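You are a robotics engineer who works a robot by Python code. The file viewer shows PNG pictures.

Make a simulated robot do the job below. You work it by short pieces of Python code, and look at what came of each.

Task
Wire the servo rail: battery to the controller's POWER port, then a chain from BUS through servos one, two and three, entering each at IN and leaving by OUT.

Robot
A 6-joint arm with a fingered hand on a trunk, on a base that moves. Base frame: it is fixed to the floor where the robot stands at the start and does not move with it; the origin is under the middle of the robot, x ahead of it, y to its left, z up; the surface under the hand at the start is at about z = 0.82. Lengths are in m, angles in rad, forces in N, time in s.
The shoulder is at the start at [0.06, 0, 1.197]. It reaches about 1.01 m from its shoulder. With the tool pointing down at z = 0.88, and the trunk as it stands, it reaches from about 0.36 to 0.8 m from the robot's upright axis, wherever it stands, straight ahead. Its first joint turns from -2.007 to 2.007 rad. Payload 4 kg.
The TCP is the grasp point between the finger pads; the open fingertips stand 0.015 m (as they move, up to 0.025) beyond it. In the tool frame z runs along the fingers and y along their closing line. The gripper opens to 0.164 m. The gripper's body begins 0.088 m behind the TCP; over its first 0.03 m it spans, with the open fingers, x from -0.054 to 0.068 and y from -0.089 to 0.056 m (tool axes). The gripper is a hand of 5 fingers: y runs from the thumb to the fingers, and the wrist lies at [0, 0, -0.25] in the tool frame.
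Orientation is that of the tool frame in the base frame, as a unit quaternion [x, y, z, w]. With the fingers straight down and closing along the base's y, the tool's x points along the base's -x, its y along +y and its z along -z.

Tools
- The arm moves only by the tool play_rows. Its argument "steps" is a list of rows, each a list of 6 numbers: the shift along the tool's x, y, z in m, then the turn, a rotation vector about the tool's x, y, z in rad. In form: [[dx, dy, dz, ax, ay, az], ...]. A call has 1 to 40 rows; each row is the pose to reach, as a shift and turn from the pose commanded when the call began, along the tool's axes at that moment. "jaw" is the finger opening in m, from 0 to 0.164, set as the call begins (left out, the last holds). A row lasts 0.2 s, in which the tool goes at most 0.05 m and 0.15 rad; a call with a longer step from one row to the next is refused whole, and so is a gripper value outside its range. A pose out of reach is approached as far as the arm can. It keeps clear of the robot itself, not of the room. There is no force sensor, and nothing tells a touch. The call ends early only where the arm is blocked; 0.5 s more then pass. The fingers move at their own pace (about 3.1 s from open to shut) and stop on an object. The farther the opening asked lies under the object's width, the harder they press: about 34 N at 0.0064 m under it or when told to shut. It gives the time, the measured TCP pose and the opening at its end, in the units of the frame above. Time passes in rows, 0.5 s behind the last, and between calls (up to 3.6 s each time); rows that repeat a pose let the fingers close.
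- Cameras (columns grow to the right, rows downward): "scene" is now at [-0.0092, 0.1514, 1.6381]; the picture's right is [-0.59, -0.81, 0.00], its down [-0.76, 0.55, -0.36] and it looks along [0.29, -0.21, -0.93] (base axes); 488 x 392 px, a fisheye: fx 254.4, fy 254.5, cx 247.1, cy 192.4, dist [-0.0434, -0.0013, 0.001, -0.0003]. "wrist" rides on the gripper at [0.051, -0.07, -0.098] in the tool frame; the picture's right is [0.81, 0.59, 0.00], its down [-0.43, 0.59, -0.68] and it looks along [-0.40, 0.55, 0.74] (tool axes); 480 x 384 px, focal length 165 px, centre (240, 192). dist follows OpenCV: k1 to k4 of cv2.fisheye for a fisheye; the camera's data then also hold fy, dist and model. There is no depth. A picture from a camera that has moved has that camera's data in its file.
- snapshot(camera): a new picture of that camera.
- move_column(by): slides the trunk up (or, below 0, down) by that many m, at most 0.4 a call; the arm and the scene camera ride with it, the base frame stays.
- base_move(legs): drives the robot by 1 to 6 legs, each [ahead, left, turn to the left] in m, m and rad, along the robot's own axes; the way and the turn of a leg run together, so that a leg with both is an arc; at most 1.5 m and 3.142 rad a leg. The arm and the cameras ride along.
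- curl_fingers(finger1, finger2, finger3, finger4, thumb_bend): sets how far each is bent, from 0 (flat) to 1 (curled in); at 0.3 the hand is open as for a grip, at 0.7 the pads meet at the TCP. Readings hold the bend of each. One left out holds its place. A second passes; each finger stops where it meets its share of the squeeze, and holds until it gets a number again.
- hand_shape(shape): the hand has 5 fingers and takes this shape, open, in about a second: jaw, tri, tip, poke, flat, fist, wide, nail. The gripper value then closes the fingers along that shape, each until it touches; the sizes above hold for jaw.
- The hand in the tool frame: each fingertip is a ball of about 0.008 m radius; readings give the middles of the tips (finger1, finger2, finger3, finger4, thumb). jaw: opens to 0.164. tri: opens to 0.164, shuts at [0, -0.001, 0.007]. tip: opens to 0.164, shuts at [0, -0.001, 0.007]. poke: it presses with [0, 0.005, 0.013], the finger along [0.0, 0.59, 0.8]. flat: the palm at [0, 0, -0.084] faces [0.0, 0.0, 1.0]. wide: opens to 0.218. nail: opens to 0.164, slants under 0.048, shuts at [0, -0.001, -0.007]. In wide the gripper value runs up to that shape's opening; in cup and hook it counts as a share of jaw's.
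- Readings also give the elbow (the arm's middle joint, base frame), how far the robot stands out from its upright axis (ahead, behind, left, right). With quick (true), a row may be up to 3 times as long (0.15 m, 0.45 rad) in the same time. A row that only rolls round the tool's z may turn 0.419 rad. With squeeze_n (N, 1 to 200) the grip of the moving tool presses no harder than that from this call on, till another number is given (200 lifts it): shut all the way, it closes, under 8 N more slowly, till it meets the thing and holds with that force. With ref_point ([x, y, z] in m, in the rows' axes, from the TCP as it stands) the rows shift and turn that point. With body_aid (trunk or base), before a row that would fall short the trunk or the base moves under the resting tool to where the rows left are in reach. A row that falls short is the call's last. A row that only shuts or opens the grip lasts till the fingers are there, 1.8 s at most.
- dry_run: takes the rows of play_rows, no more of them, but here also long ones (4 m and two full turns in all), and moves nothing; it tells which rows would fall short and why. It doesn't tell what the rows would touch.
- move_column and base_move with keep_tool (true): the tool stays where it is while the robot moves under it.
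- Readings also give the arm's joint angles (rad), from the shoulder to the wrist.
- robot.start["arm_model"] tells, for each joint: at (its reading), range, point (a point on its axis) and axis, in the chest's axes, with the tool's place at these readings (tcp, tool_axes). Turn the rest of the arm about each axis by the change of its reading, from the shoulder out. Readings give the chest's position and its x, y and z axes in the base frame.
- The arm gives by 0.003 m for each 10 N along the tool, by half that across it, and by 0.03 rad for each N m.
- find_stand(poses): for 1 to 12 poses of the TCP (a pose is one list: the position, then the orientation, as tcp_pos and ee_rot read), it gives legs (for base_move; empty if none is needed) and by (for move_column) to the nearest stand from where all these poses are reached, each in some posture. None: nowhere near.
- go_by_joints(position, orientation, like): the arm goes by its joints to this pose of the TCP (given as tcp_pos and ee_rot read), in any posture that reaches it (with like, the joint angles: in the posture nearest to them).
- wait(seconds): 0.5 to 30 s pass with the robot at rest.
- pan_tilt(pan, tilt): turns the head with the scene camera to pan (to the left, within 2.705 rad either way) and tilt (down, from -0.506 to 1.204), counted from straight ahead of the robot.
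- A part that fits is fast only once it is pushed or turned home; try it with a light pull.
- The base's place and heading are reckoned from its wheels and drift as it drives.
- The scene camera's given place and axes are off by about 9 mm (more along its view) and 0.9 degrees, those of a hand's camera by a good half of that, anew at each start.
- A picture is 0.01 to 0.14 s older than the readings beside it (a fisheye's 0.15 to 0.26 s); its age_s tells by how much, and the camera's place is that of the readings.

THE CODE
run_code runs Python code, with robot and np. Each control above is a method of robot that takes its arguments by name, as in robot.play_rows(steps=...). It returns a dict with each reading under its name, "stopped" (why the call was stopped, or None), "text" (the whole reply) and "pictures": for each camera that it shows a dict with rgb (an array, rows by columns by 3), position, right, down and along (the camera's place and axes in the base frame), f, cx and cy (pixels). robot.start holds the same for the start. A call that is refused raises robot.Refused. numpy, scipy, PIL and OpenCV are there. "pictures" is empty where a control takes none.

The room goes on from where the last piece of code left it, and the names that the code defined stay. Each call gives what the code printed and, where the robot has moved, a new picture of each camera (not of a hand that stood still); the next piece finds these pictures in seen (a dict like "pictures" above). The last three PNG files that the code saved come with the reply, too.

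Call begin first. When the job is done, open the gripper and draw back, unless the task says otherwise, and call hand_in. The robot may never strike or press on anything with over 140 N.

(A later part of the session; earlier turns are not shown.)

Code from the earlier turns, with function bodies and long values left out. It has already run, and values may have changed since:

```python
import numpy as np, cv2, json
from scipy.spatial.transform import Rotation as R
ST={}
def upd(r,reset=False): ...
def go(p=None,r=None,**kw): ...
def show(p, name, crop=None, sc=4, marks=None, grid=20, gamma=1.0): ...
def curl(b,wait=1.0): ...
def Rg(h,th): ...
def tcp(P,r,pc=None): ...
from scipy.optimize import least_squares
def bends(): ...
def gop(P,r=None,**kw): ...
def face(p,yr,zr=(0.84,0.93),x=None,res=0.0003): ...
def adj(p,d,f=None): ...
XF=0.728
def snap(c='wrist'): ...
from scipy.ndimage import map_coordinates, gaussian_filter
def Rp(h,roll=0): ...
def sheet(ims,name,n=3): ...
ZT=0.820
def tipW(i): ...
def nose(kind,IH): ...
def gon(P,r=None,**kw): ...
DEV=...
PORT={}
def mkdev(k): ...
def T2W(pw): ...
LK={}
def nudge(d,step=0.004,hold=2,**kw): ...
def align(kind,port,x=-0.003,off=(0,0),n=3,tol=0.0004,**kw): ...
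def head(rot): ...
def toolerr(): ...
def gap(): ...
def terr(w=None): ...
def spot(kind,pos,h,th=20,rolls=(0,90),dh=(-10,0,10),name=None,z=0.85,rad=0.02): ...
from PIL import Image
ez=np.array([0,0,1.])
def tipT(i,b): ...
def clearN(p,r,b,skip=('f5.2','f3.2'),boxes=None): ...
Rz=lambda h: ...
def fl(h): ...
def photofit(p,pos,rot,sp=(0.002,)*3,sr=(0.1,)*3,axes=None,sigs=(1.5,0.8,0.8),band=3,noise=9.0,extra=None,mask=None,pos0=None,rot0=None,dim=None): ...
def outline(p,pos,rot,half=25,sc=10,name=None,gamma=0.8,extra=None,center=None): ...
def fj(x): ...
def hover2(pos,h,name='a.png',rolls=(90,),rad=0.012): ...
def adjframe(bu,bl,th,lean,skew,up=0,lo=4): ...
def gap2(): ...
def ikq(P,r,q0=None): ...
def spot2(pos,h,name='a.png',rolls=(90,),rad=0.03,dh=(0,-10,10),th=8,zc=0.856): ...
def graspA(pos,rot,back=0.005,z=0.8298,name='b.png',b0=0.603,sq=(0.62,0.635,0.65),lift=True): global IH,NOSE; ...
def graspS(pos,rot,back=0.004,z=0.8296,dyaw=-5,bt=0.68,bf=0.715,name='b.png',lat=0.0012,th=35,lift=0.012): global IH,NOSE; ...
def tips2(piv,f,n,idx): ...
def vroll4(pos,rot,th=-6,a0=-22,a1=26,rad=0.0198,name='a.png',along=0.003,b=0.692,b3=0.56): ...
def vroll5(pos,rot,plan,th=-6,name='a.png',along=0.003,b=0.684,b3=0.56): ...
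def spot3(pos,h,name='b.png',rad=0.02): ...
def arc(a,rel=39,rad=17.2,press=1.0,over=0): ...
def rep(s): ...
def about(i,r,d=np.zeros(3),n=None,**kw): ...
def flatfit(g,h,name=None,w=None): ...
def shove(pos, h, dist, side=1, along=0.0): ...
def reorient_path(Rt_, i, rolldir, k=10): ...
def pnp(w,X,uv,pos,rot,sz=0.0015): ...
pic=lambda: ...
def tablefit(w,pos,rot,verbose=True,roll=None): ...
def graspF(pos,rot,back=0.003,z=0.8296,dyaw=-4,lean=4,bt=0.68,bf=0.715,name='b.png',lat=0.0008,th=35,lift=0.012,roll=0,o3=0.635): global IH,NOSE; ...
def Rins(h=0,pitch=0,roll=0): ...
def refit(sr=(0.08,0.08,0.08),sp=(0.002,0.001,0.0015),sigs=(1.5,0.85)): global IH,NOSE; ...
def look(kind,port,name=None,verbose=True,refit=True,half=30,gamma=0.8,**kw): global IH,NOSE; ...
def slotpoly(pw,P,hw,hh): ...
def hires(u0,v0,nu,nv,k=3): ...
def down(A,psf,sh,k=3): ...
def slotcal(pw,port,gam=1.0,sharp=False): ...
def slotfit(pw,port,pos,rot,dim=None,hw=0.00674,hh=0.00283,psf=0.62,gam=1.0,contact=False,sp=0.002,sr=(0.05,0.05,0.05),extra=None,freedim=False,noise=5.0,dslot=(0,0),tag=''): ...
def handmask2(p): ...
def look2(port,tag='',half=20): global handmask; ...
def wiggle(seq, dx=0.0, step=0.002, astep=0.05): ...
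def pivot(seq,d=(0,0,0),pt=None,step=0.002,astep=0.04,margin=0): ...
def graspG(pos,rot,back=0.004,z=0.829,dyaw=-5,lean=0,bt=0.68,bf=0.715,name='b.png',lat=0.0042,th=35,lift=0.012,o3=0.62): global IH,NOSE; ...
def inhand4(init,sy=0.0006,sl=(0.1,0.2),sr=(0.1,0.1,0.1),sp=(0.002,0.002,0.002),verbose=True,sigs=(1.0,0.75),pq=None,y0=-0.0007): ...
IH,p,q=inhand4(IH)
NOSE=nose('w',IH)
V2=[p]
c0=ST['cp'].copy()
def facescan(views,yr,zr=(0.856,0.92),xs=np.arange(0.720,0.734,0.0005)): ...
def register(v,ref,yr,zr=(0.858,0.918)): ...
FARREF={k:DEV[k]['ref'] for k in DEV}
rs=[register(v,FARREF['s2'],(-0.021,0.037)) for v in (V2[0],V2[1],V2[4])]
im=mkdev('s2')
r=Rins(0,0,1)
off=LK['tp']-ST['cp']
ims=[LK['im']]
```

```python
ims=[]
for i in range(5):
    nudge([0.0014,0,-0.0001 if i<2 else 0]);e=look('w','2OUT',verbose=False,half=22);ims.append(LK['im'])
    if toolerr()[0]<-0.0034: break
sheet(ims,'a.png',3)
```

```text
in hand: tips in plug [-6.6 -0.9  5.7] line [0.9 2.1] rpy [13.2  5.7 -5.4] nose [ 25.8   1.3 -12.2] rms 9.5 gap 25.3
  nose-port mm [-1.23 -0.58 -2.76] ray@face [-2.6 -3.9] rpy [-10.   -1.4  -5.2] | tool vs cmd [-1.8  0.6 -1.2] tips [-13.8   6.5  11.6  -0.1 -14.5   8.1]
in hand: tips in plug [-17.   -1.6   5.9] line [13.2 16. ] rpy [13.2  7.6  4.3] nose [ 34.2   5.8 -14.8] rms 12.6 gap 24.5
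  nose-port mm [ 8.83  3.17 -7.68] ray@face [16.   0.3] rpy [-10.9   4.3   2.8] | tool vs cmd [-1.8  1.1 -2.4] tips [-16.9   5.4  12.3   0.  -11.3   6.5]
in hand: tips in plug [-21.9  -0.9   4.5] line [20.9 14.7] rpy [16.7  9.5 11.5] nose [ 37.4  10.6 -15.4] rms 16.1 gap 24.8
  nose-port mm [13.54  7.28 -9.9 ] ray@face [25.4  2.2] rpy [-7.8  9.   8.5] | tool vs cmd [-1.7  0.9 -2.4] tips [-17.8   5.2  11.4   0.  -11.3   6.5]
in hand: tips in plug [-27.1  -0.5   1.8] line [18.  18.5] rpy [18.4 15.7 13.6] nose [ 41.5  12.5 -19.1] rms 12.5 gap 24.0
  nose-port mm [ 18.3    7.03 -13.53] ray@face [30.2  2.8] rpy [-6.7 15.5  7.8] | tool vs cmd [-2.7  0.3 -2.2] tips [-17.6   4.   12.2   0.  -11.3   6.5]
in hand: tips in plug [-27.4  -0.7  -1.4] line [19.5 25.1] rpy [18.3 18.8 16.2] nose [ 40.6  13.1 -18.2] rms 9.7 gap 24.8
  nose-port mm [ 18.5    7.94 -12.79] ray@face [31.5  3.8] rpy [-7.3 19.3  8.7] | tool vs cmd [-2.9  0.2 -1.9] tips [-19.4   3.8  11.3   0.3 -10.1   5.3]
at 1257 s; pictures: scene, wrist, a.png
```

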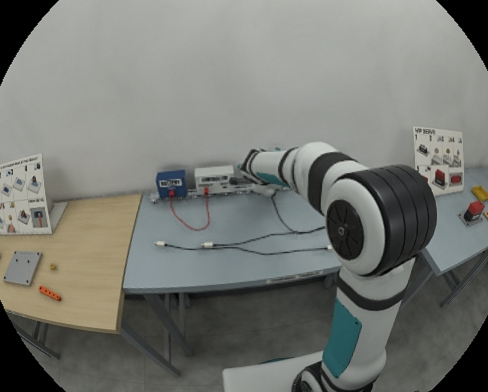

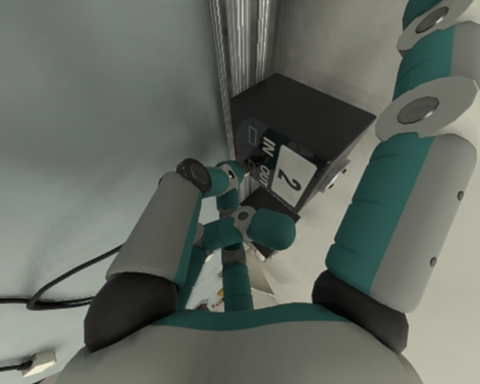

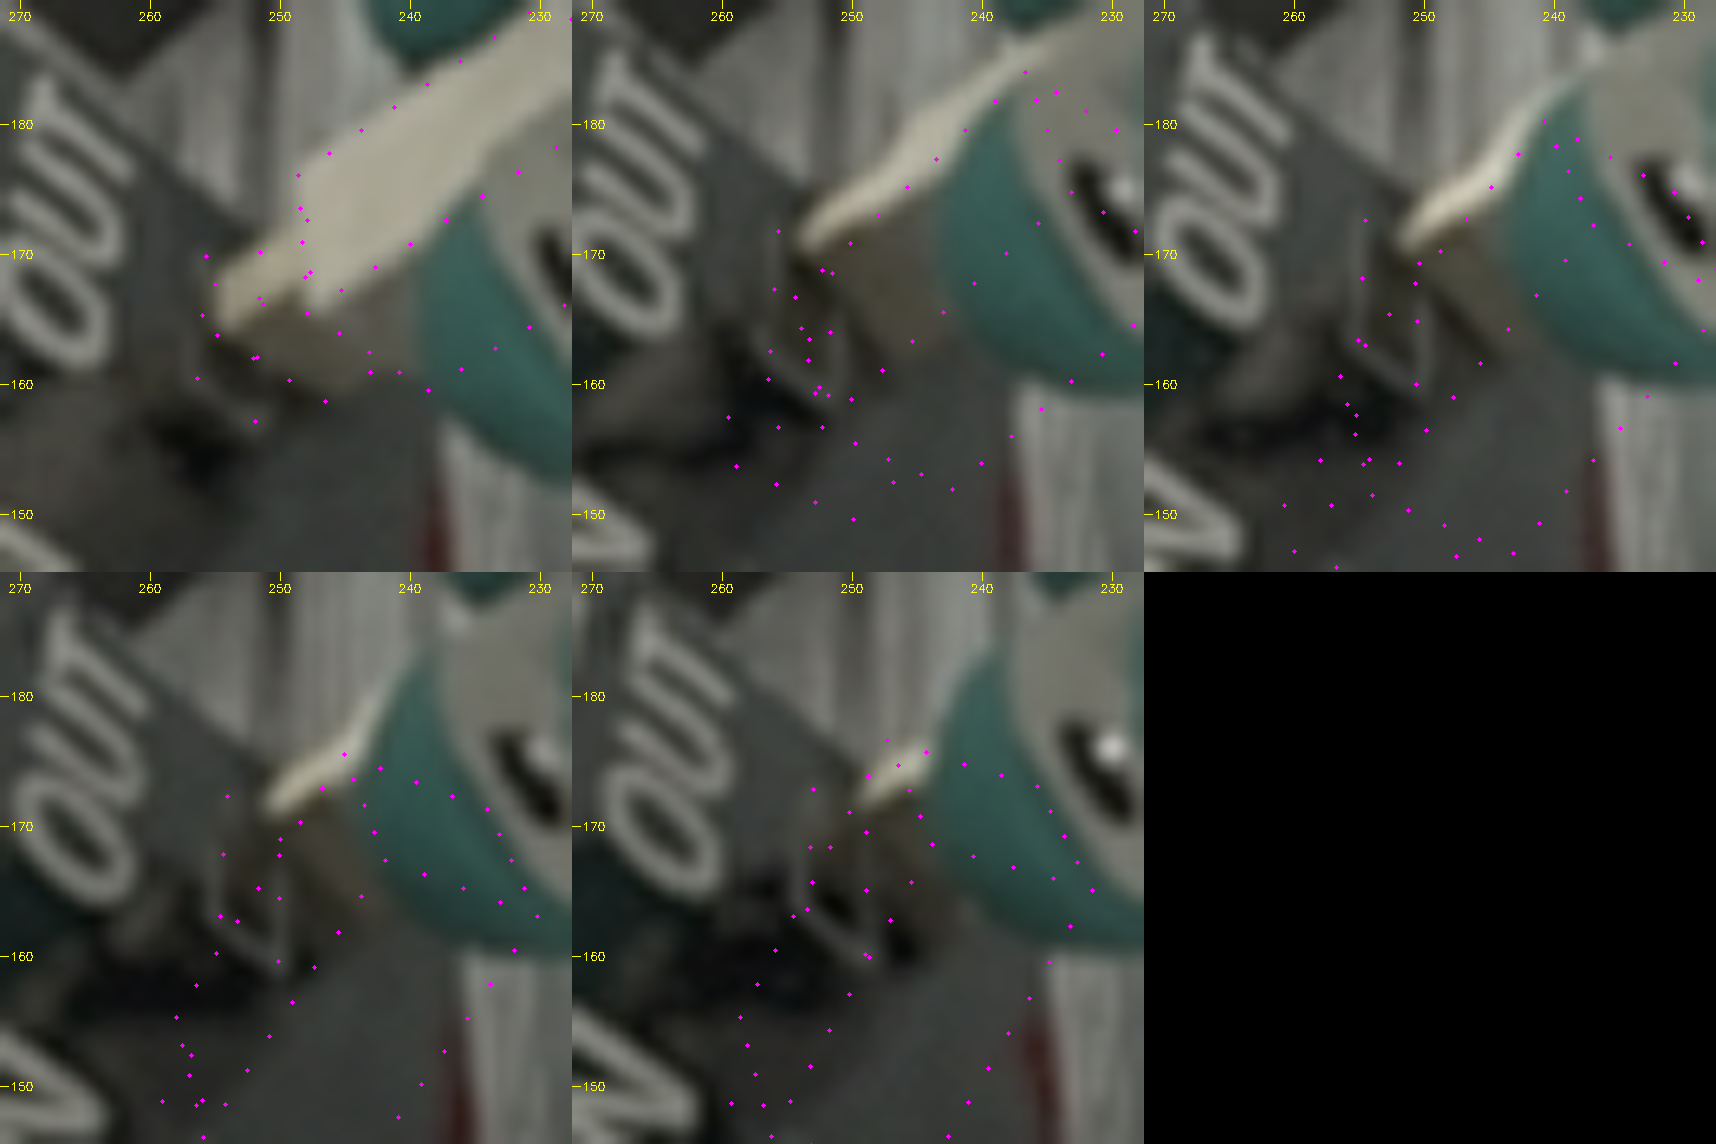

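```python
ims=[show(snap(),None,(200,135,280,215),7,grid=10,gamma=0.7)]
nudge([-0.008,0,0],step=0.002);ims.append(show(snap(),None,(200,135,280,215),7,grid=10,gamma=0.7));print(ST['r']['fingertips'],gap(),ST['r']['bend'])
sheet(ims,'a.png',2)
```

```text
[[0.1112, -0.0356, -0.0103], [0.0683, 0.0939, -0.0095], [-0.019, 0.0045, 0.0123], [0.0196, 0.0075, -0.0468], [0.0003, -0.0101, 0.0053]] 25.2 [0.01, 0.02, 0.64, 1.0, 0.68]
at 1259 s; pictures: scene, wrist, a.png
```

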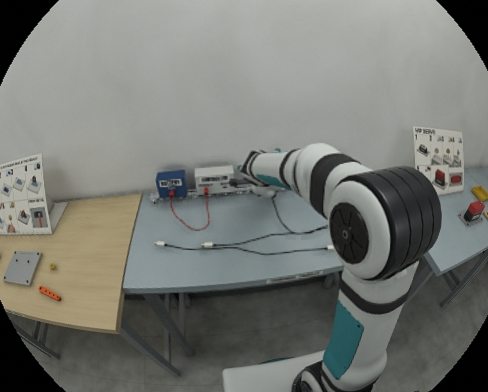

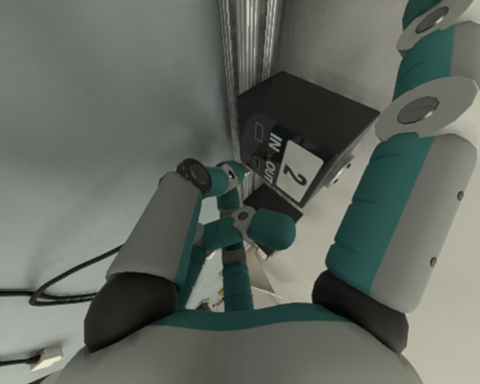

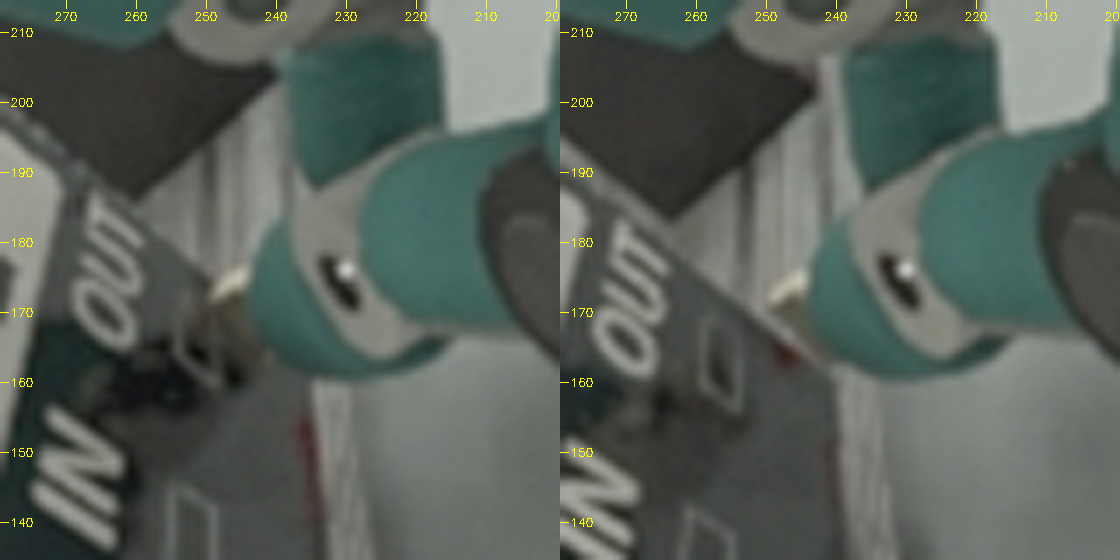

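```python
t=np.array(ST['r']['fingertips']);M=(t[2]+t[4])/2
r=R.from_euler('x',-10,degrees=True)*Rg(0,38)
go(ST['cp']+[-0.05,0,-0.005],step=0.008,quiet=True)
go(tcp([0.61,0.06,0.85],Rz(30)*r,M),Rz(30)*r,step=0.008,astep=0.06,quiet=True)
go(tcp([0.595,0.11,0.845],Rz(45)*r,M),Rz(45)*r,step=0.008,astep=0.06,quiet=True,hold=2);ims=[show(snap(),None,(200,135,280,215),5,grid=10,gamma=0.7)];print(gap())
go(tcp([0.595,0.11,0.8335],Rz(45)*r,M),Rz(45)*r,step=0.003,quiet=True,hold=2,margin=0);ims.append(show(snap(),None,(200,135,280,215),5,grid=10,gamma=0.7));print(gap())
curl([None,None,0.6,None,0.62],0.7);ims.append(show(snap(),None,(200,135,280,215),5,grid=10,gamma=0.7))
nudge([0,0,0.02],margin=-2);gop([0.58,0.10,0.86],Rg(45,20),quiet=True,hold=2)
sheet(ims,'a.png',3)
```

```text
25.2
25.0
at 1271 s; pictures: scene, wrist, a.png
```

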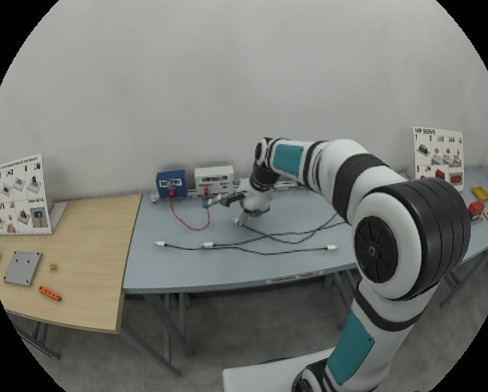

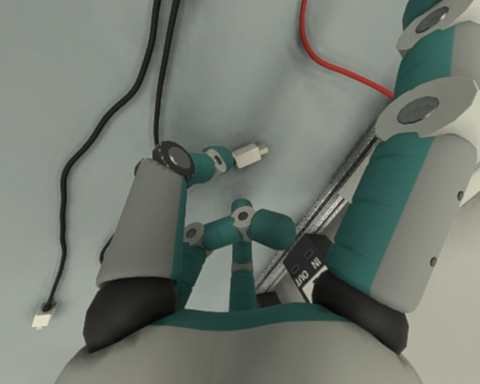

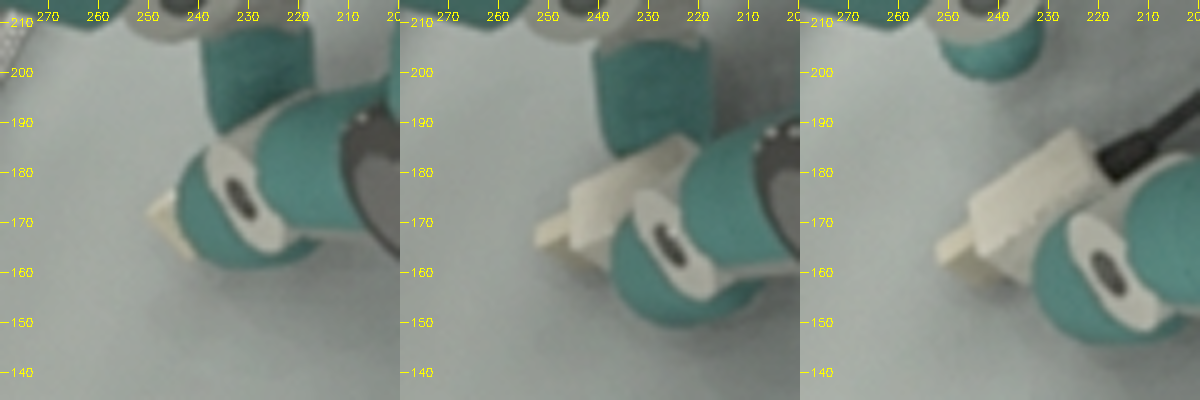

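```python
gop([0.55,0.10,0.93],Rg(45,5),quiet=True)
curl([0,0,0.3,None,0.3],0.5);curl([None,None,None,0.2,None],1.0)
z6=[[0]*6]
for sh in ('tip','nail','tri'):
    r=upd(robot.hand_shape(shape=sh));r=upd(robot.wait(seconds=1))
    for j in (0.03,0.009):
        r=upd(robot.play_rows(steps=z6*12,jaw=j));print(sh,j,r['gripper_width'],(np.array(r['fingertips'])*1000).round(1).tolist(),r.get('bend'))
    if sh!='tri': show(snap(),sh+'.png',None,2)
print(r['text'])
```

```text
tip 0.03 0.0304 [[112.2, -35.6, -10.7], [12.8, 18.0, 7.2], [-15.0, 18.2, 6.3], [-113.1, -36.8, -11.4], [0.2, -22.8, 7.1]] [0.0, 0.63, 0.63, 0.0, 0.63]
tip 0.009 0.0095 [[113.0, -36.8, -11.0], [8.1, 10.4, 7.2], [-8.2, 10.5, 6.5], [-113.2, -36.9, -11.7], [0.4, -12.0, 6.0]] [0.0, 0.68, 0.68, 0.0, 0.68]
nail 0.03 0.0302 [[113.0, -36.8, -11.0], [12.4, 19.1, -6.5], [-13.4, 17.9, -7.8], [-111.7, -36.8, -9.5], [-0.3, -23.7, -7.4]] [0.0, 0.68, 0.69, 0.0, 0.57]
nail 0.009 0.0086 [[111.2, -36.0, -8.7], [8.7, 11.2, -8.4], [-8.4, 10.1, -6.6], [-109.2, -35.5, -7.4], [0.8, -11.8, -7.8]] [0.0, 0.73, 0.73, 0.06, 0.62]
tri 0.03 0.0301 [[108.6, -34.3, -6.7], [12.8, 17.7, 7.0], [-13.2, 18.1, 6.0], [-113.0, -37.6, -11.0], [0.3, -23.3, 6.0]] [0.07, 0.63, 0.63, 0.0, 0.62]
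tri 0.009 0.0092 [[113.6, -37.2, -10.9], [8.6, 10.5, 6.9], [-8.1, 10.2, 6.1], [-113.0, -37.6, -11.0], [0.0, -12.4, 6.3]] [0.0, 0.68, 0.68, 0.0, 0.68]
time_s: 1307.1
tcp_pos: [0.6288, 0.1369, 0.9371]
ee_rot: [0.764, 0.644, 0.041, -0.016]
gripper_width: 0.0092
shape: tri
bend: [0.0, 0.68, 0.68, 0.0, 0.68]
fingertips: [[0.1136, -0.0372, -0.0109], [0.0086, 0.0105, 0.0069], [-0.0081, 0.0102, 0.0061], [-0.113, -0.0376, -0.011], [0.0, -0.0124, 0.0063]]
joint angles: [-0.178, 0.106, 0.0, 1.672, 0.051, 1.288, 0.642]
elbow: [0.261, -0.0733, 1.2301]
joints allow a turn about the tool's z of: [2.269, -3.491]
trunk travel left (down, up): [-0.412, 0.578]
robot x, y, heading: [0.1347, -0.1259, 0.308]
stands out: [0.605, 0.346, 0.308, 0.308]
chest position: [0.1371, -0.1258, 0.8844]
chest axes: [[0.9527, 0.304, -0.0011], [-0.304, 0.9527, -0.0011], [0.0007, 0.0014, 1.0]]
head pan, tilt: [-0.15, 0.649]
at 1307 s; pictures: scene, wrist, tip.png, nail.png
```

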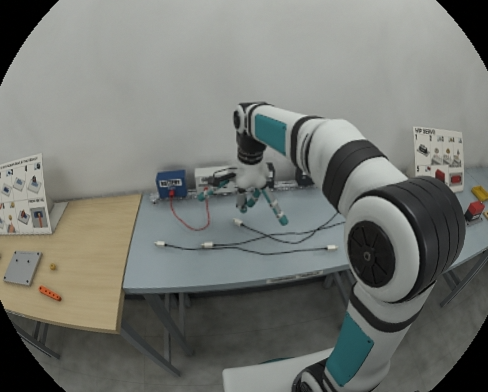

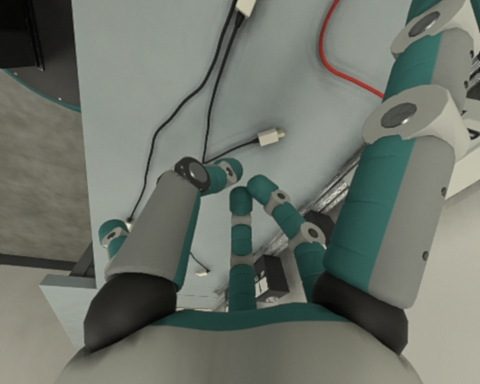

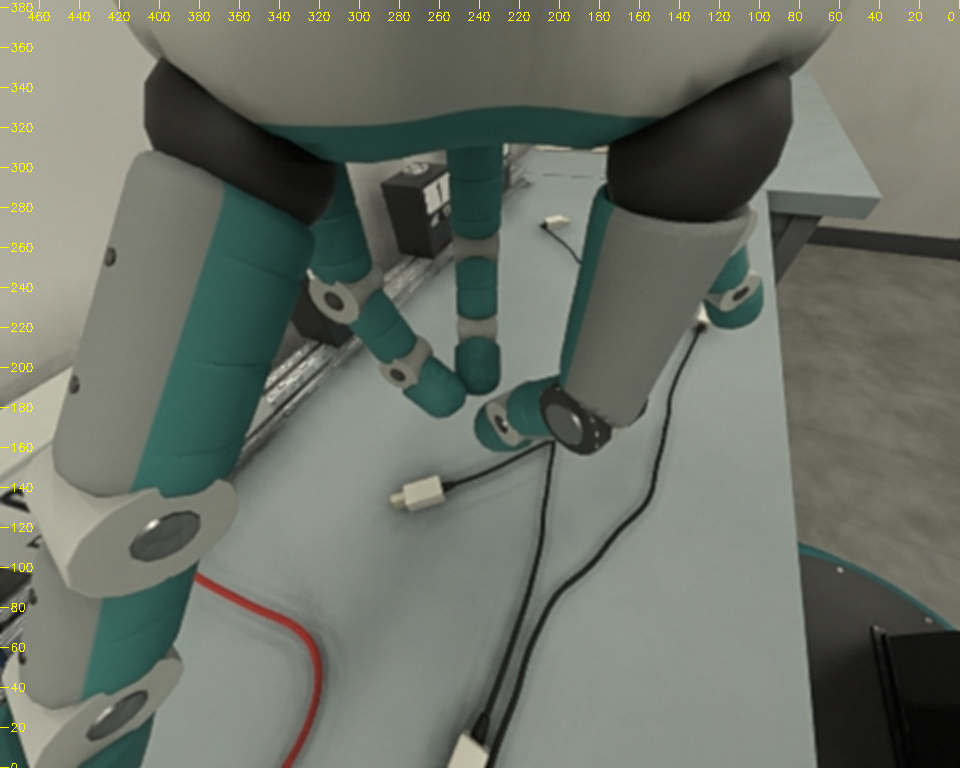

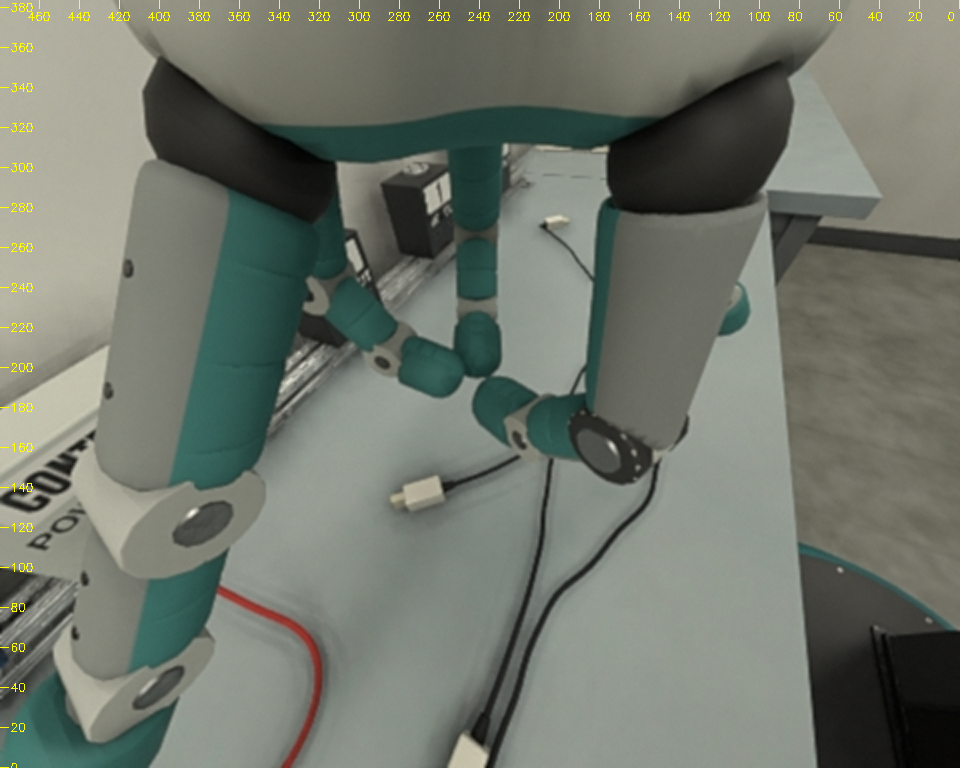

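```python
r=upd(robot.hand_shape(shape='jaw'));r=upd(robot.wait(seconds=0.5));ST['b']=[0.3]*5
curl([0,0,0.3,1.0,0.3],2.0);curl([None,None,0.58,None,0.62],0.7);print(ST['r']['bend'],ST['r'].get('shape'))
for b in (0.70,0.715,0.73):
    curl([None,None,None,None,b],0.6);print(b,np.array(ST['r']['fingertips'][4])*1000,tipT(4,b)*1000)
curl([None,None,None,None,0.62],0.5)
print([(b,(tipT(2,b)*1000).round(1)) for b in (0.58,0.6,0.62,0.64,0.66)])
pos,rot=spot('w',np.array([0.595,0.11,0.826]),45,rolls=(0,),name='a.png');w=snap();pos,rot=tablefit(w,pos,Rp(head(rot),-90))
```

```text
[0.09, 0.03, 0.57, 1.0, 0.62] fingers
0.7 [ 0.4 -8.5  5.9] [ 0.  -8.6  6.7]
0.715 [-0.3 -5.6  5.3] [ 0.   -6.02  4.21]
0.73 [-0.3 -3.5  4.1] [ 0.   -3.44  1.72]
[(0.58, array([-19. ,  26.2,   6.6])), (0.6, array([-16.5,  22.7,   6.5])), (0.62, array([-14.3,  19.7,   6.7])), (0.64, array([-12.1,  16.7,   7. ])), (0.66, array([-9.9, 13.6,  7. ]))]
plug [0.5928 0.1164 0.8265] rpy [ 0.6 -1.7 42.9] score 0.5
on table [0.5926 0.1165 0.8272] [-91.4   0.1  41.8] 4.1
at 1321 s; pictures: scene, wrist, a.png
```

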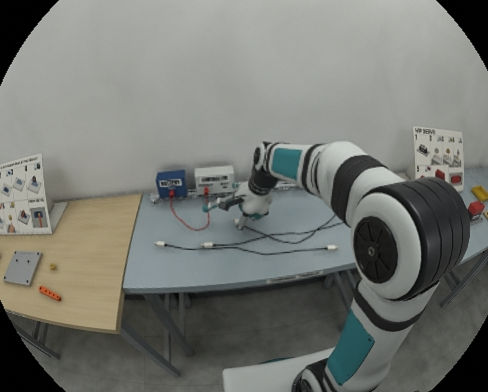

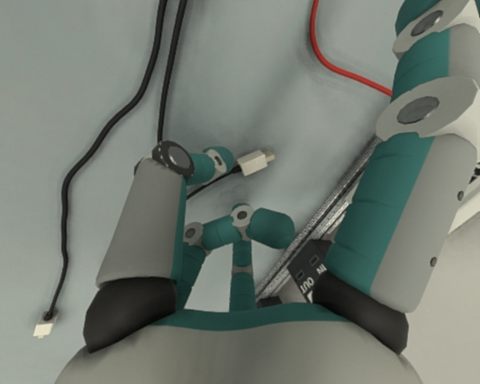

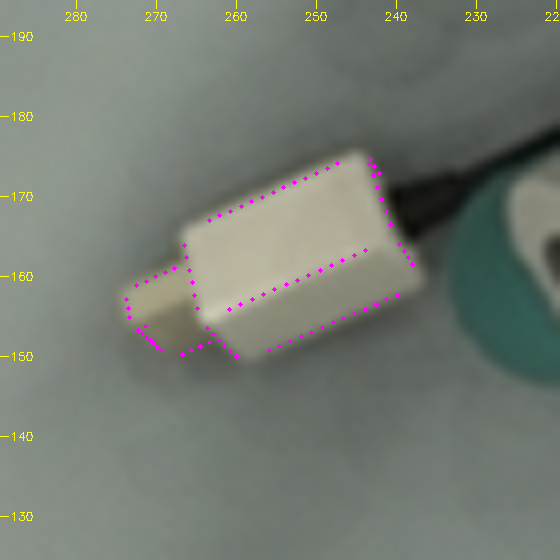

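```python
def frameTF(T,F,th):
    y=(T-F)/np.linalg.norm(T-F);z=np.array([0,0,1.]);u=z-y*(z@y);u/=np.linalg.norm(u);v=np.cross(y,u)
    # v: forward at th=0 (sign checked), u: down at th=0
    if v[0]<0: v=-v
    s,c=np.sin(np.radians(th)),np.cos(np.radians(th));x=c*v+s*u;return R.from_matrix(np.array([x,y,np.cross(x,y)]))
def graspH(pos,rot,back=0.006,z=0.0093,dyaw=-3,lean=0,bt=0.715,bf=0.72,name='b.png',lat=0.0153,th=40,lift=0.012,o3=0.6,close=True):
    global IH,NOSE
    h=head(rot);f,l=fl(h)
    curl([None,None,o3,None,None],0);curl([None,None,None,None,bt],0.5)
    T=np.array([0,-0.0056,0.0053]) if bt==0.715 else np.array(ST['r']['fingertips'][4]);F=tipT(2,0.635+(0.715-bt)*0.9)
    r=R.from_rotvec(-f*np.radians(lean))*Rz(h+dyaw)*frameTF(T,F,th);P=np.r_[pos[:2],ZT+z]-back*f+lat*l
    print('clear',clearN(tcp(P,r,T),r,bends())[:2])
    tt=lambda:[(np.array([f,l,ez])@(tipW(i)-np.r_[pos[:2],ZT])*1000).round(1) for i in (4,2)]+[ST['r']['bend'],gap()]
    g=lambda d,**k:go(tcp(P+d,r,T),r,quiet=True,**k)
    g([0,0,0.018]+0.001*l,hold=1,step=0.008);e1=terr()
    g([0,0,0.0045]+0.001*l-e1,hold=2,margin=-3,step=0.004);e2=terr()
    e=0.4*e1+0.6*e2;print('track err',e1*1000,e2*1000)
    g(-e+0.0005*l,hold=2,margin=-5,step=0.004)
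    w0=snap();e3=terr(w0)-e+0.0005*l;print('err',e3*1000,'tips',*tt())
    c=np.array([f,l,ez])@e3;c=np.array([0,c[1] if abs(c[1])>0.0008 else 0,c[2] if c[2]>0.0005 else 0])
    if abs(c).max()>0: nudge(-0.8*(c[1]*l+c[2]*ez),margin=-5);w0=snap();print('corr tips',*tt())
    p0,r0,_=photofit(w0,pos,Rp(h,0),sp=(0.003,0.003,0.0005),sr=(0.02,0.02,0.06),sigs=(1.5,0.85));ims=[outline(w0,p0,r0,22,9)];print('plug moved',np.array([f,l,ez])@(p0-pos)*1000)
    if close:
        curl([None,None,bf,None,None],1.0);print('tips',*tt())
        w1=snap();m_=(tipW(2)+tipW(4))/2;p1,r1,inf=photofit(w1,p0+l*((m_-p0)@l),r0,sp=(0.002,0.002,0.0008),sr=(0.06,0.04,0.1),sigs=(1.3,0.8));ims.append(outline(w1,p1,r1,22,9));print('closed',p1,r1.as_euler('xyz',degrees=True).round(1))
        tp_,tr=T2W(w1);IH=(tr.inv().apply(p1-tp_),tr.inv()*r1)
        if lift:
            go(ST['cp']+[0,0,lift],step=0.004,margin=-5,hold=2,quiet=True)
            IH,p,q=inhand4(IH,sr=(0.15,0.06,0.1));IH,p,q=inhand4(IH,sr=(0.15,0.06,0.1),pq=(p,q));ims.append(outline(q,*IH,22,9));NOSE=nose('w',IH);print(ST['r']['bend'],(q['tips'][[2,4]].ravel()*1000).round(1))
    sheet(ims,name,3)
curl([0,None,None,None,None],0.5)
graspH(pos,Rp(head(rot),0))
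```

```text
clear [(np.float64(9.0), 'table', 'f5.1'), (np.float64(52.3), 'ctl', 'f2.2')]
track err [-1.4328 -1.922  -0.1257] [-2.1826 -1.4436 -0.8409]
err [0.3155 0.5777 0.5273] tips [-5.8 16.7 10.3] [ -9.1 -17.6   9.9] [0.09, 0.02, 0.6, 1.0, 0.71] 34.5
corr tips [-5.1 16.2 10.1] [ -8.  -18.6  11.2] [0.09, 0.02, 0.6, 1.0, 0.7] 34.9
plug moved [ 0.4278 -0.3583  0.1641]
tips [-4.7 17.3 11. ] [-2.4 -7.3  9.2] [0.09, 0.02, 0.63, 1.0, 0.71] 24.8
closed [0.5913 0.1216 0.8277] [ 4.  -0.5 59.6]
in hand: tips in plug [-6.6 -0.7  2.7] line [ 4.3 -1.1] rpy [20.7  6.1  0.1] nose [28.2 -4.4 -7.5] rms 6.5 gap 24.6
in hand: tips in plug [-6.8 -0.7  2.7] line [ 3.5 -1.1] rpy [20.6  6.6 -0.6] nose [28.3 -4.7 -7.9] rms 6.5 gap 24.6
[0.09, 0.02, 0.62, 1.0, 0.7] [-13.4  14.1  12.1   0.2  -5.8   7.1]
at 1333 s; pictures: scene, wrist, b.png
```

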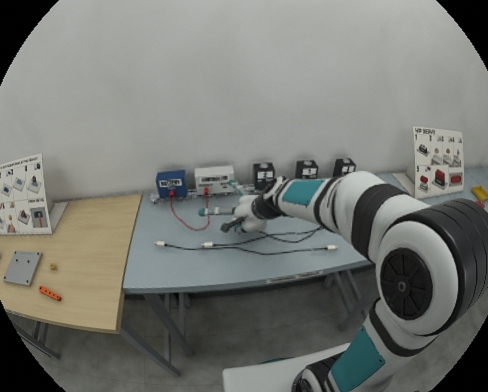

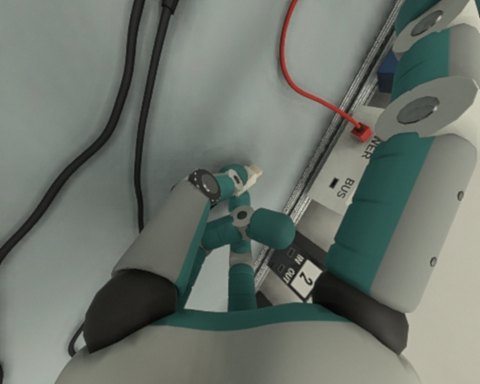

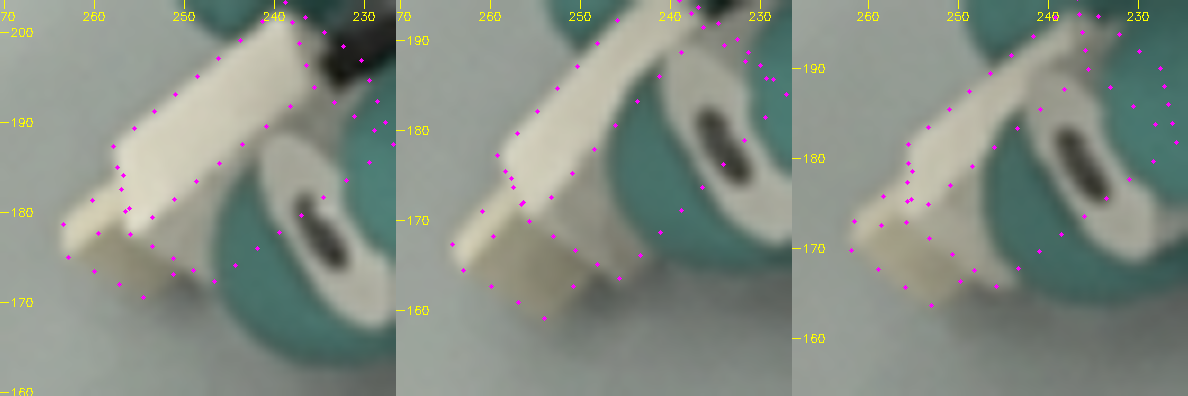

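```python
r=Rins(0,0,0);print([clearN(tcp(PORT['2OUT']+[d,0,0],r,NOSE),r,bends())[:3] for d in (-0.03,0.004)])
gon([0.63,0.12,0.868],Rins(35,0,6),step=0.008,astep=0.06,quiet=True)
gon([0.645,0.0,0.872],Rins(5,0,3),step=0.008,astep=0.06,quiet=True)
gon(PORT['2OUT']+[-0.02,0,0.001],r,step=0.008,astep=0.06,quiet=True,hold=3)
look('w','2OUT',half=22,sr=(0.1,0.1,0.1));ims=[LK['im']];off=LK['tp']-ST['cp'];r=Rins(0,0,0)
gon(PORT['2OUT']+[-0.008,0,0]-off,r,step=0.004,astep=0.05,quiet=True,hold=3);look('w','2OUT',half=22);ims.append(LK['im'])
align('w','2OUT',x=-0.004,half=22);ims.append(LK['im'])
sheet(ims,'a.png',3)
```

```text
[[(np.float64(16.8), 'ctl', 'f1.2'), (np.float64(33.8), 's2', 'f2.2'), (np.float64(43.4), 'table', 'f5.1')], [(np.float64(16.8), 'ctl', 'f1.2'), (np.float64(26.7), 's2', 'f1.1'), (np.float64(26.8), 'wall', 'f2.2')]]
in hand: tips in plug [-7.  -0.6  3.6] line [ 1.1 -0.7] rpy [24.1  6.3 -0.6] nose [28.  -4.9 -7.7] rms 9.7 gap 23.8
loc [0.99, 0.99, 0.99, 1.0, 1.0, 1.0, 1.0, 0.95, 0.95] shift [-0.4712  2.5163 -1.1042] res 0.7
  nose-port mm [-22.43   1.01  -0.83] ray@face [-32.9 -19.7] rpy [ 3.4 -0.5  0.4] | tool vs cmd [-2.1  1.1 -2.2] tips [-13.4  14.1  12.1  -0.2  -4.6   5.4]
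in hand: tips in plug [-7.  -1.2  3.2] line [ 4.1 -0.5] rpy [23.6  5.9  0.4] nose [27.6 -4.3 -6.9] rms 9.7 gap 24.2
loc [0.98, 0.98, 0.98, 0.99, 0.99, 0.99, 1.0, 0.94, 0.78] shift [ 0.5262  2.4291 -2.397 ] res 1.4
  nose-port mm [-8.73  0.08  0.13] ray@face [-13.8  -6.6] rpy [-0.6 -0.1  1. ] | tool vs cmd [-2.4  0.3 -2.5] tips [-14.1  14.3  11.5  -0.2  -4.6   5.4]
in hand: tips in plug [-7.1 -0.8  3.4] line [ 4.2 -1.1] rpy [24.1  5.9  0.4] nose [27.7 -4.5 -7.2] rms 9.5 gap 24.2
  nose-port mm [-3.28 -0.42  0.07] ray@face [-5.6 -2.4] rpy [-0.1 -0.2  1.1] | tool vs cmd [-1.9  0.2 -2.3] tips [-14.1  14.3  11.5  -0.2  -4.6   5.4]
in hand: tips in plug [-7.1 -0.8  3.6] line [ 4.7 -1.5] rpy [24.5  5.   0.6] nose [27.8 -4.3 -7. ] rms 11.2 gap 24.2
  nose-port mm [-4.5  -0.1   0.11] ray@face [-7.2 -3.3] rpy [ 0.3 -0.9  1.6] | tool vs cmd [-2.4 -0.1 -2.3] tips [-14.1  14.3  11.5  -0.2  -4.6   5.4]
at 1343 s; pictures: scene, wrist, a.png
```

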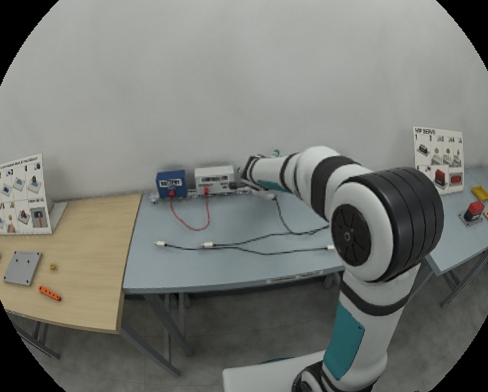

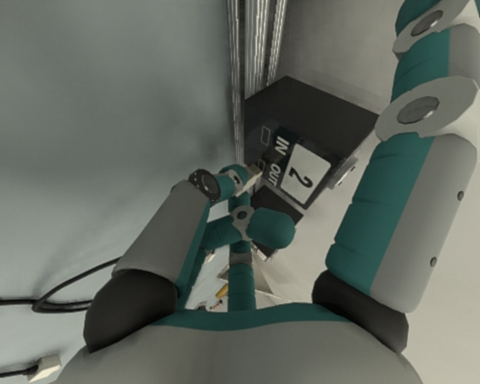

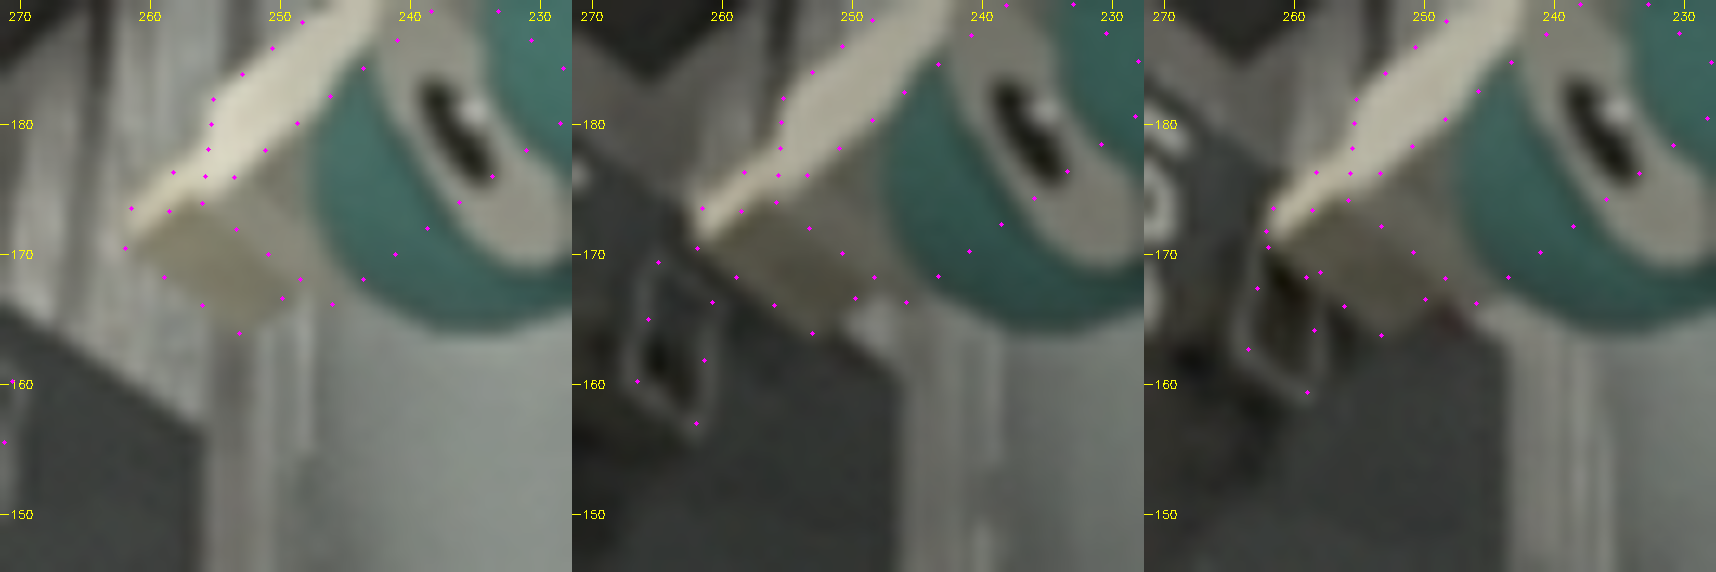

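```python
def creep(port,n,dx=0.001,lim=0.0012,ims=None,d=(0,0),half=22,track=True):
    N0=NOSE.copy();t0=LK['q']['tips'][[2,4]].copy()
    for i in range(n):
        e=LK['e'];c=-0.5*(e[1:]-np.array(d)) if (track and e[0]<-0.0015) else np.zeros(2)
        nudge([dx,*np.clip(c,-0.0006,0.0006)]);look('w',port,verbose=False,half=half,sp=(0.0008,)*3)
        if ims is not None: ims.append(LK['im'])
        if np.linalg.norm(NOSE-N0)>lim*1.5 or LK['tr'].apply(NOSE-N0)[0]<-lim or abs(LK['q']['tips'][[2,4]]-t0).max()>0.0025: print('shifted',(LK['tr'].apply(NOSE-N0)*1000).round(1));break
ims=[];creep('2OUT',8,ims=ims);sheet(ims[-6:],'a.png',3)
```

```text
in hand: tips in plug [-7.2 -0.6  3.6] line [ 4.8 -1.3] rpy [24.3  5.   0.8] nose [27.8 -4.4 -7. ] rms 10.5 gap 24.2
  nose-port mm [-3.55  0.79  1.  ] ray@face [-4.8 -1.7] rpy [ 0.1 -0.8  1.7] | tool vs cmd [-2.5  0.8 -1.4] tips [-14.1  14.3  11.5  -0.2  -4.6   5.4]
in hand: tips in plug [-7.  -0.7  3.6] line [ 4.6 -1.8] rpy [24.8  5.3  0.7] nose [27.6 -4.3 -7.2] rms 11.0 gap 24.2
  nose-port mm [-2.97 -0.34 -0.07] ray@face [-5.  -2.4] rpy [ 0.6 -0.6  1.6] | tool vs cmd [-2.7  0.  -1.8] tips [-14.1  14.3  11.5  -0.2  -4.6   5.4]
in hand: tips in plug [-6.3 -0.7  3.6] line [ 2.1 -3. ] rpy [25.8  7.  -1.4] nose [26.8 -5.2 -7.8] rms 9.9 gap 24.2
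  nose-port mm [-3.29 -0.49 -0.31] ray@face [-5.8 -2.9] rpy [ 1.7  0.1 -1. ] | tool vs cmd [-3.3  0.9 -1.7] tips [-14.1  14.3  11.5  -0.2  -4.6   5.4]
in hand: tips in plug [-6.1 -0.8  2.8] line [-0.   0.9] rpy [26.9  8.6 -3.3] nose [26.5 -5.8 -8.7] rms 11.0 gap 24.0
  nose-port mm [-2.95 -1.42 -0.56] ray@face [-6.3 -2.9] rpy [ 3.   0.8 -3.5] | tool vs cmd [-3.7  0.6 -1.6] tips [-15.   12.8  12.8  -0.2  -4.6   5.4]
shifted [-1.1 -2.1 -1.1]
at 1346 s; pictures: scene, wrist, a.png
```

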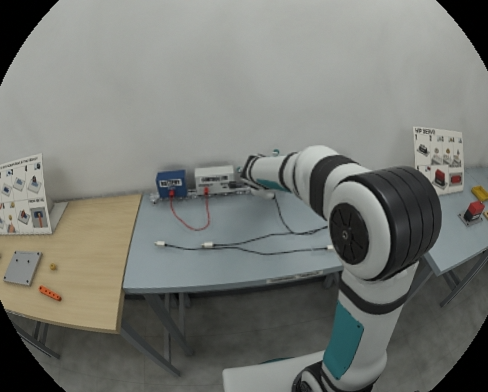

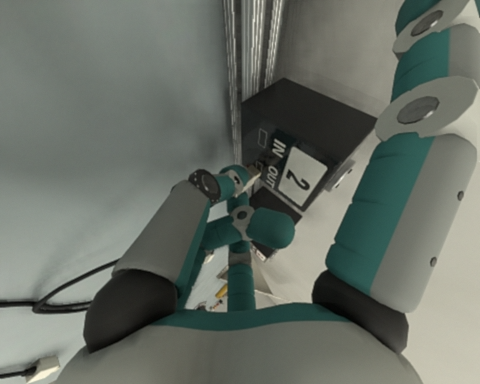

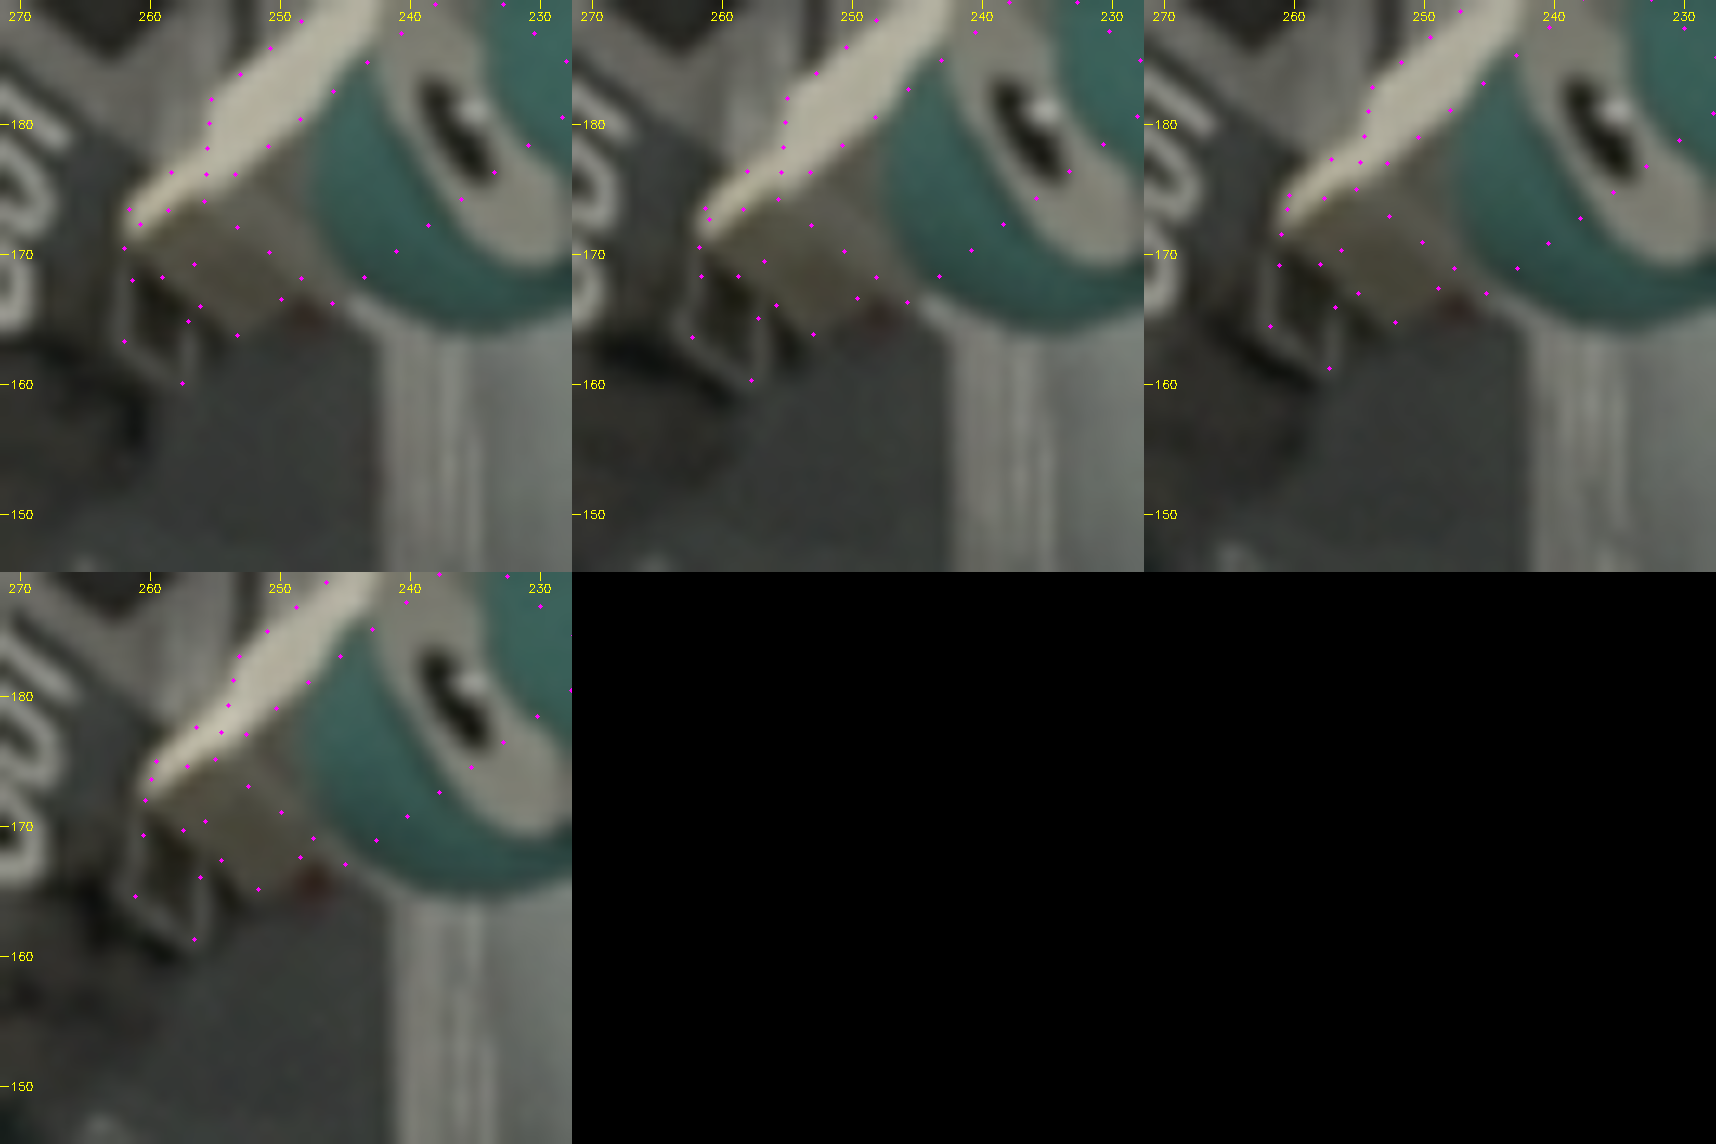

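```python
nudge([-0.007,0,0],step=0.003)
XFD=dict(bat=0.728,ctl=0.728,s2=0.7252,s1=0.7252,s3=0.7252)
def setdev(k):
    global XF;XF=XFD[k]
setdev('s2');DEV['s2']['ref']=V2[4];mkdev('s2')
look('w','2OUT',half=22);ims=[LK['im']]
r=Rins(0,0,0);gon(ST['cp']+ST['cR'].apply(NOSE),r,quiet=True,hold=2,step=0.003,astep=0.04);look('w','2OUT',half=22)
align('w','2OUT',x=-0.003,half=22);ims.append(LK['im']);sheet(ims,'a.png',2)
```

```text
2IN [0.7252 0.0241 0.8705] 0.76
2OUT [ 0.7252 -0.0098  0.8703] 0.87
in hand: tips in plug [-6.  -1.1  3.2] line [ 0.8 -1.7] rpy [25.2  6.6 -1.7] nose [26.9 -5.1 -7.3] rms 11.0 gap 24.0
loc [0.98, 0.98, 0.99, 0.99, 0.99, 0.99, 0.99, 0.93, 0.7] shift [-0.5186 -1.0223  0.5893] res 1.4
  nose-port mm [-5.88 -3.4  -1.45] ray@face [-12.9  -6. ] rpy [ 1.2 -0.4 -1.2] | tool vs cmd [-2.8 -2.2  0.8] tips [-13.8  14.1  12.   -0.2  -4.6   5.4]
in hand: tips in plug [-6.  -1.   3.2] line [ 1.1 -1.5] rpy [25.1  6.4 -1.4] nose [26.9 -5.  -7.2] rms 10.6 gap 24.0
loc [0.98, 0.98, 0.98, 1.0, 0.99, 0.99, 0.99, 0.88, 0.65] shift [-0.4787 -0.0938  1.1075] res 1.4
  nose-port mm [-6.29 -2.83 -2.24] ray@face [-12.7  -6.8] rpy [-0.  -0.3  0.2] | tool vs cmd [-3.1 -1.7 -0. ] tips [-13.8  14.1  12.   -0.2  -4.6   5.4]
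in hand: tips in plug [-6.4 -0.7  3.3] line [ 1.9 -2. ] rpy [25.7  6.1 -0.7] nose [27.3 -5.  -7.3] rms 8.7 gap 24.0
  nose-port mm [-2.24 -0.27  0.58] ray@face [-3.8 -1. ] rpy [ 0.3 -0.2  1. ] | tool vs cmd [-2.7 -2.   0.6] tips [-13.8  14.1  12.   -0.2  -4.6   5.4]
in hand: tips in plug [-6.5 -0.6  3.4] line [ 1.9 -1.9] rpy [25.5  5.7 -0.9] nose [27.4 -5.  -7.2] rms 10.0 gap 24.0
  nose-port mm [-2.45 -0.16  0.59] ray@face [-4.  -1.2] rpy [ 0.2 -0.7  0.9] | tool vs cmd [-2.3 -2.1  1.1] tips [-13.8  14.1  12.   -0.2  -4.6   5.4]
in hand: tips in plug [-6.3 -0.8  3.3] line [ 1.9 -2.2] rpy [25.8  6.1 -0.7] nose [27.2 -4.9 -7.2] rms 9.8 gap 24.0
  nose-port mm [-3.95  0.28 -0.52] ray@face [-5.9 -3.4] rpy [ 0.5 -0.2  1. ] | tool vs cmd [-3.  -1.9  0.7] tips [-13.8  14.1  12.   -0.2  -4.6   5.4]
at 1350 s; pictures: scene, wrist, a.png
```

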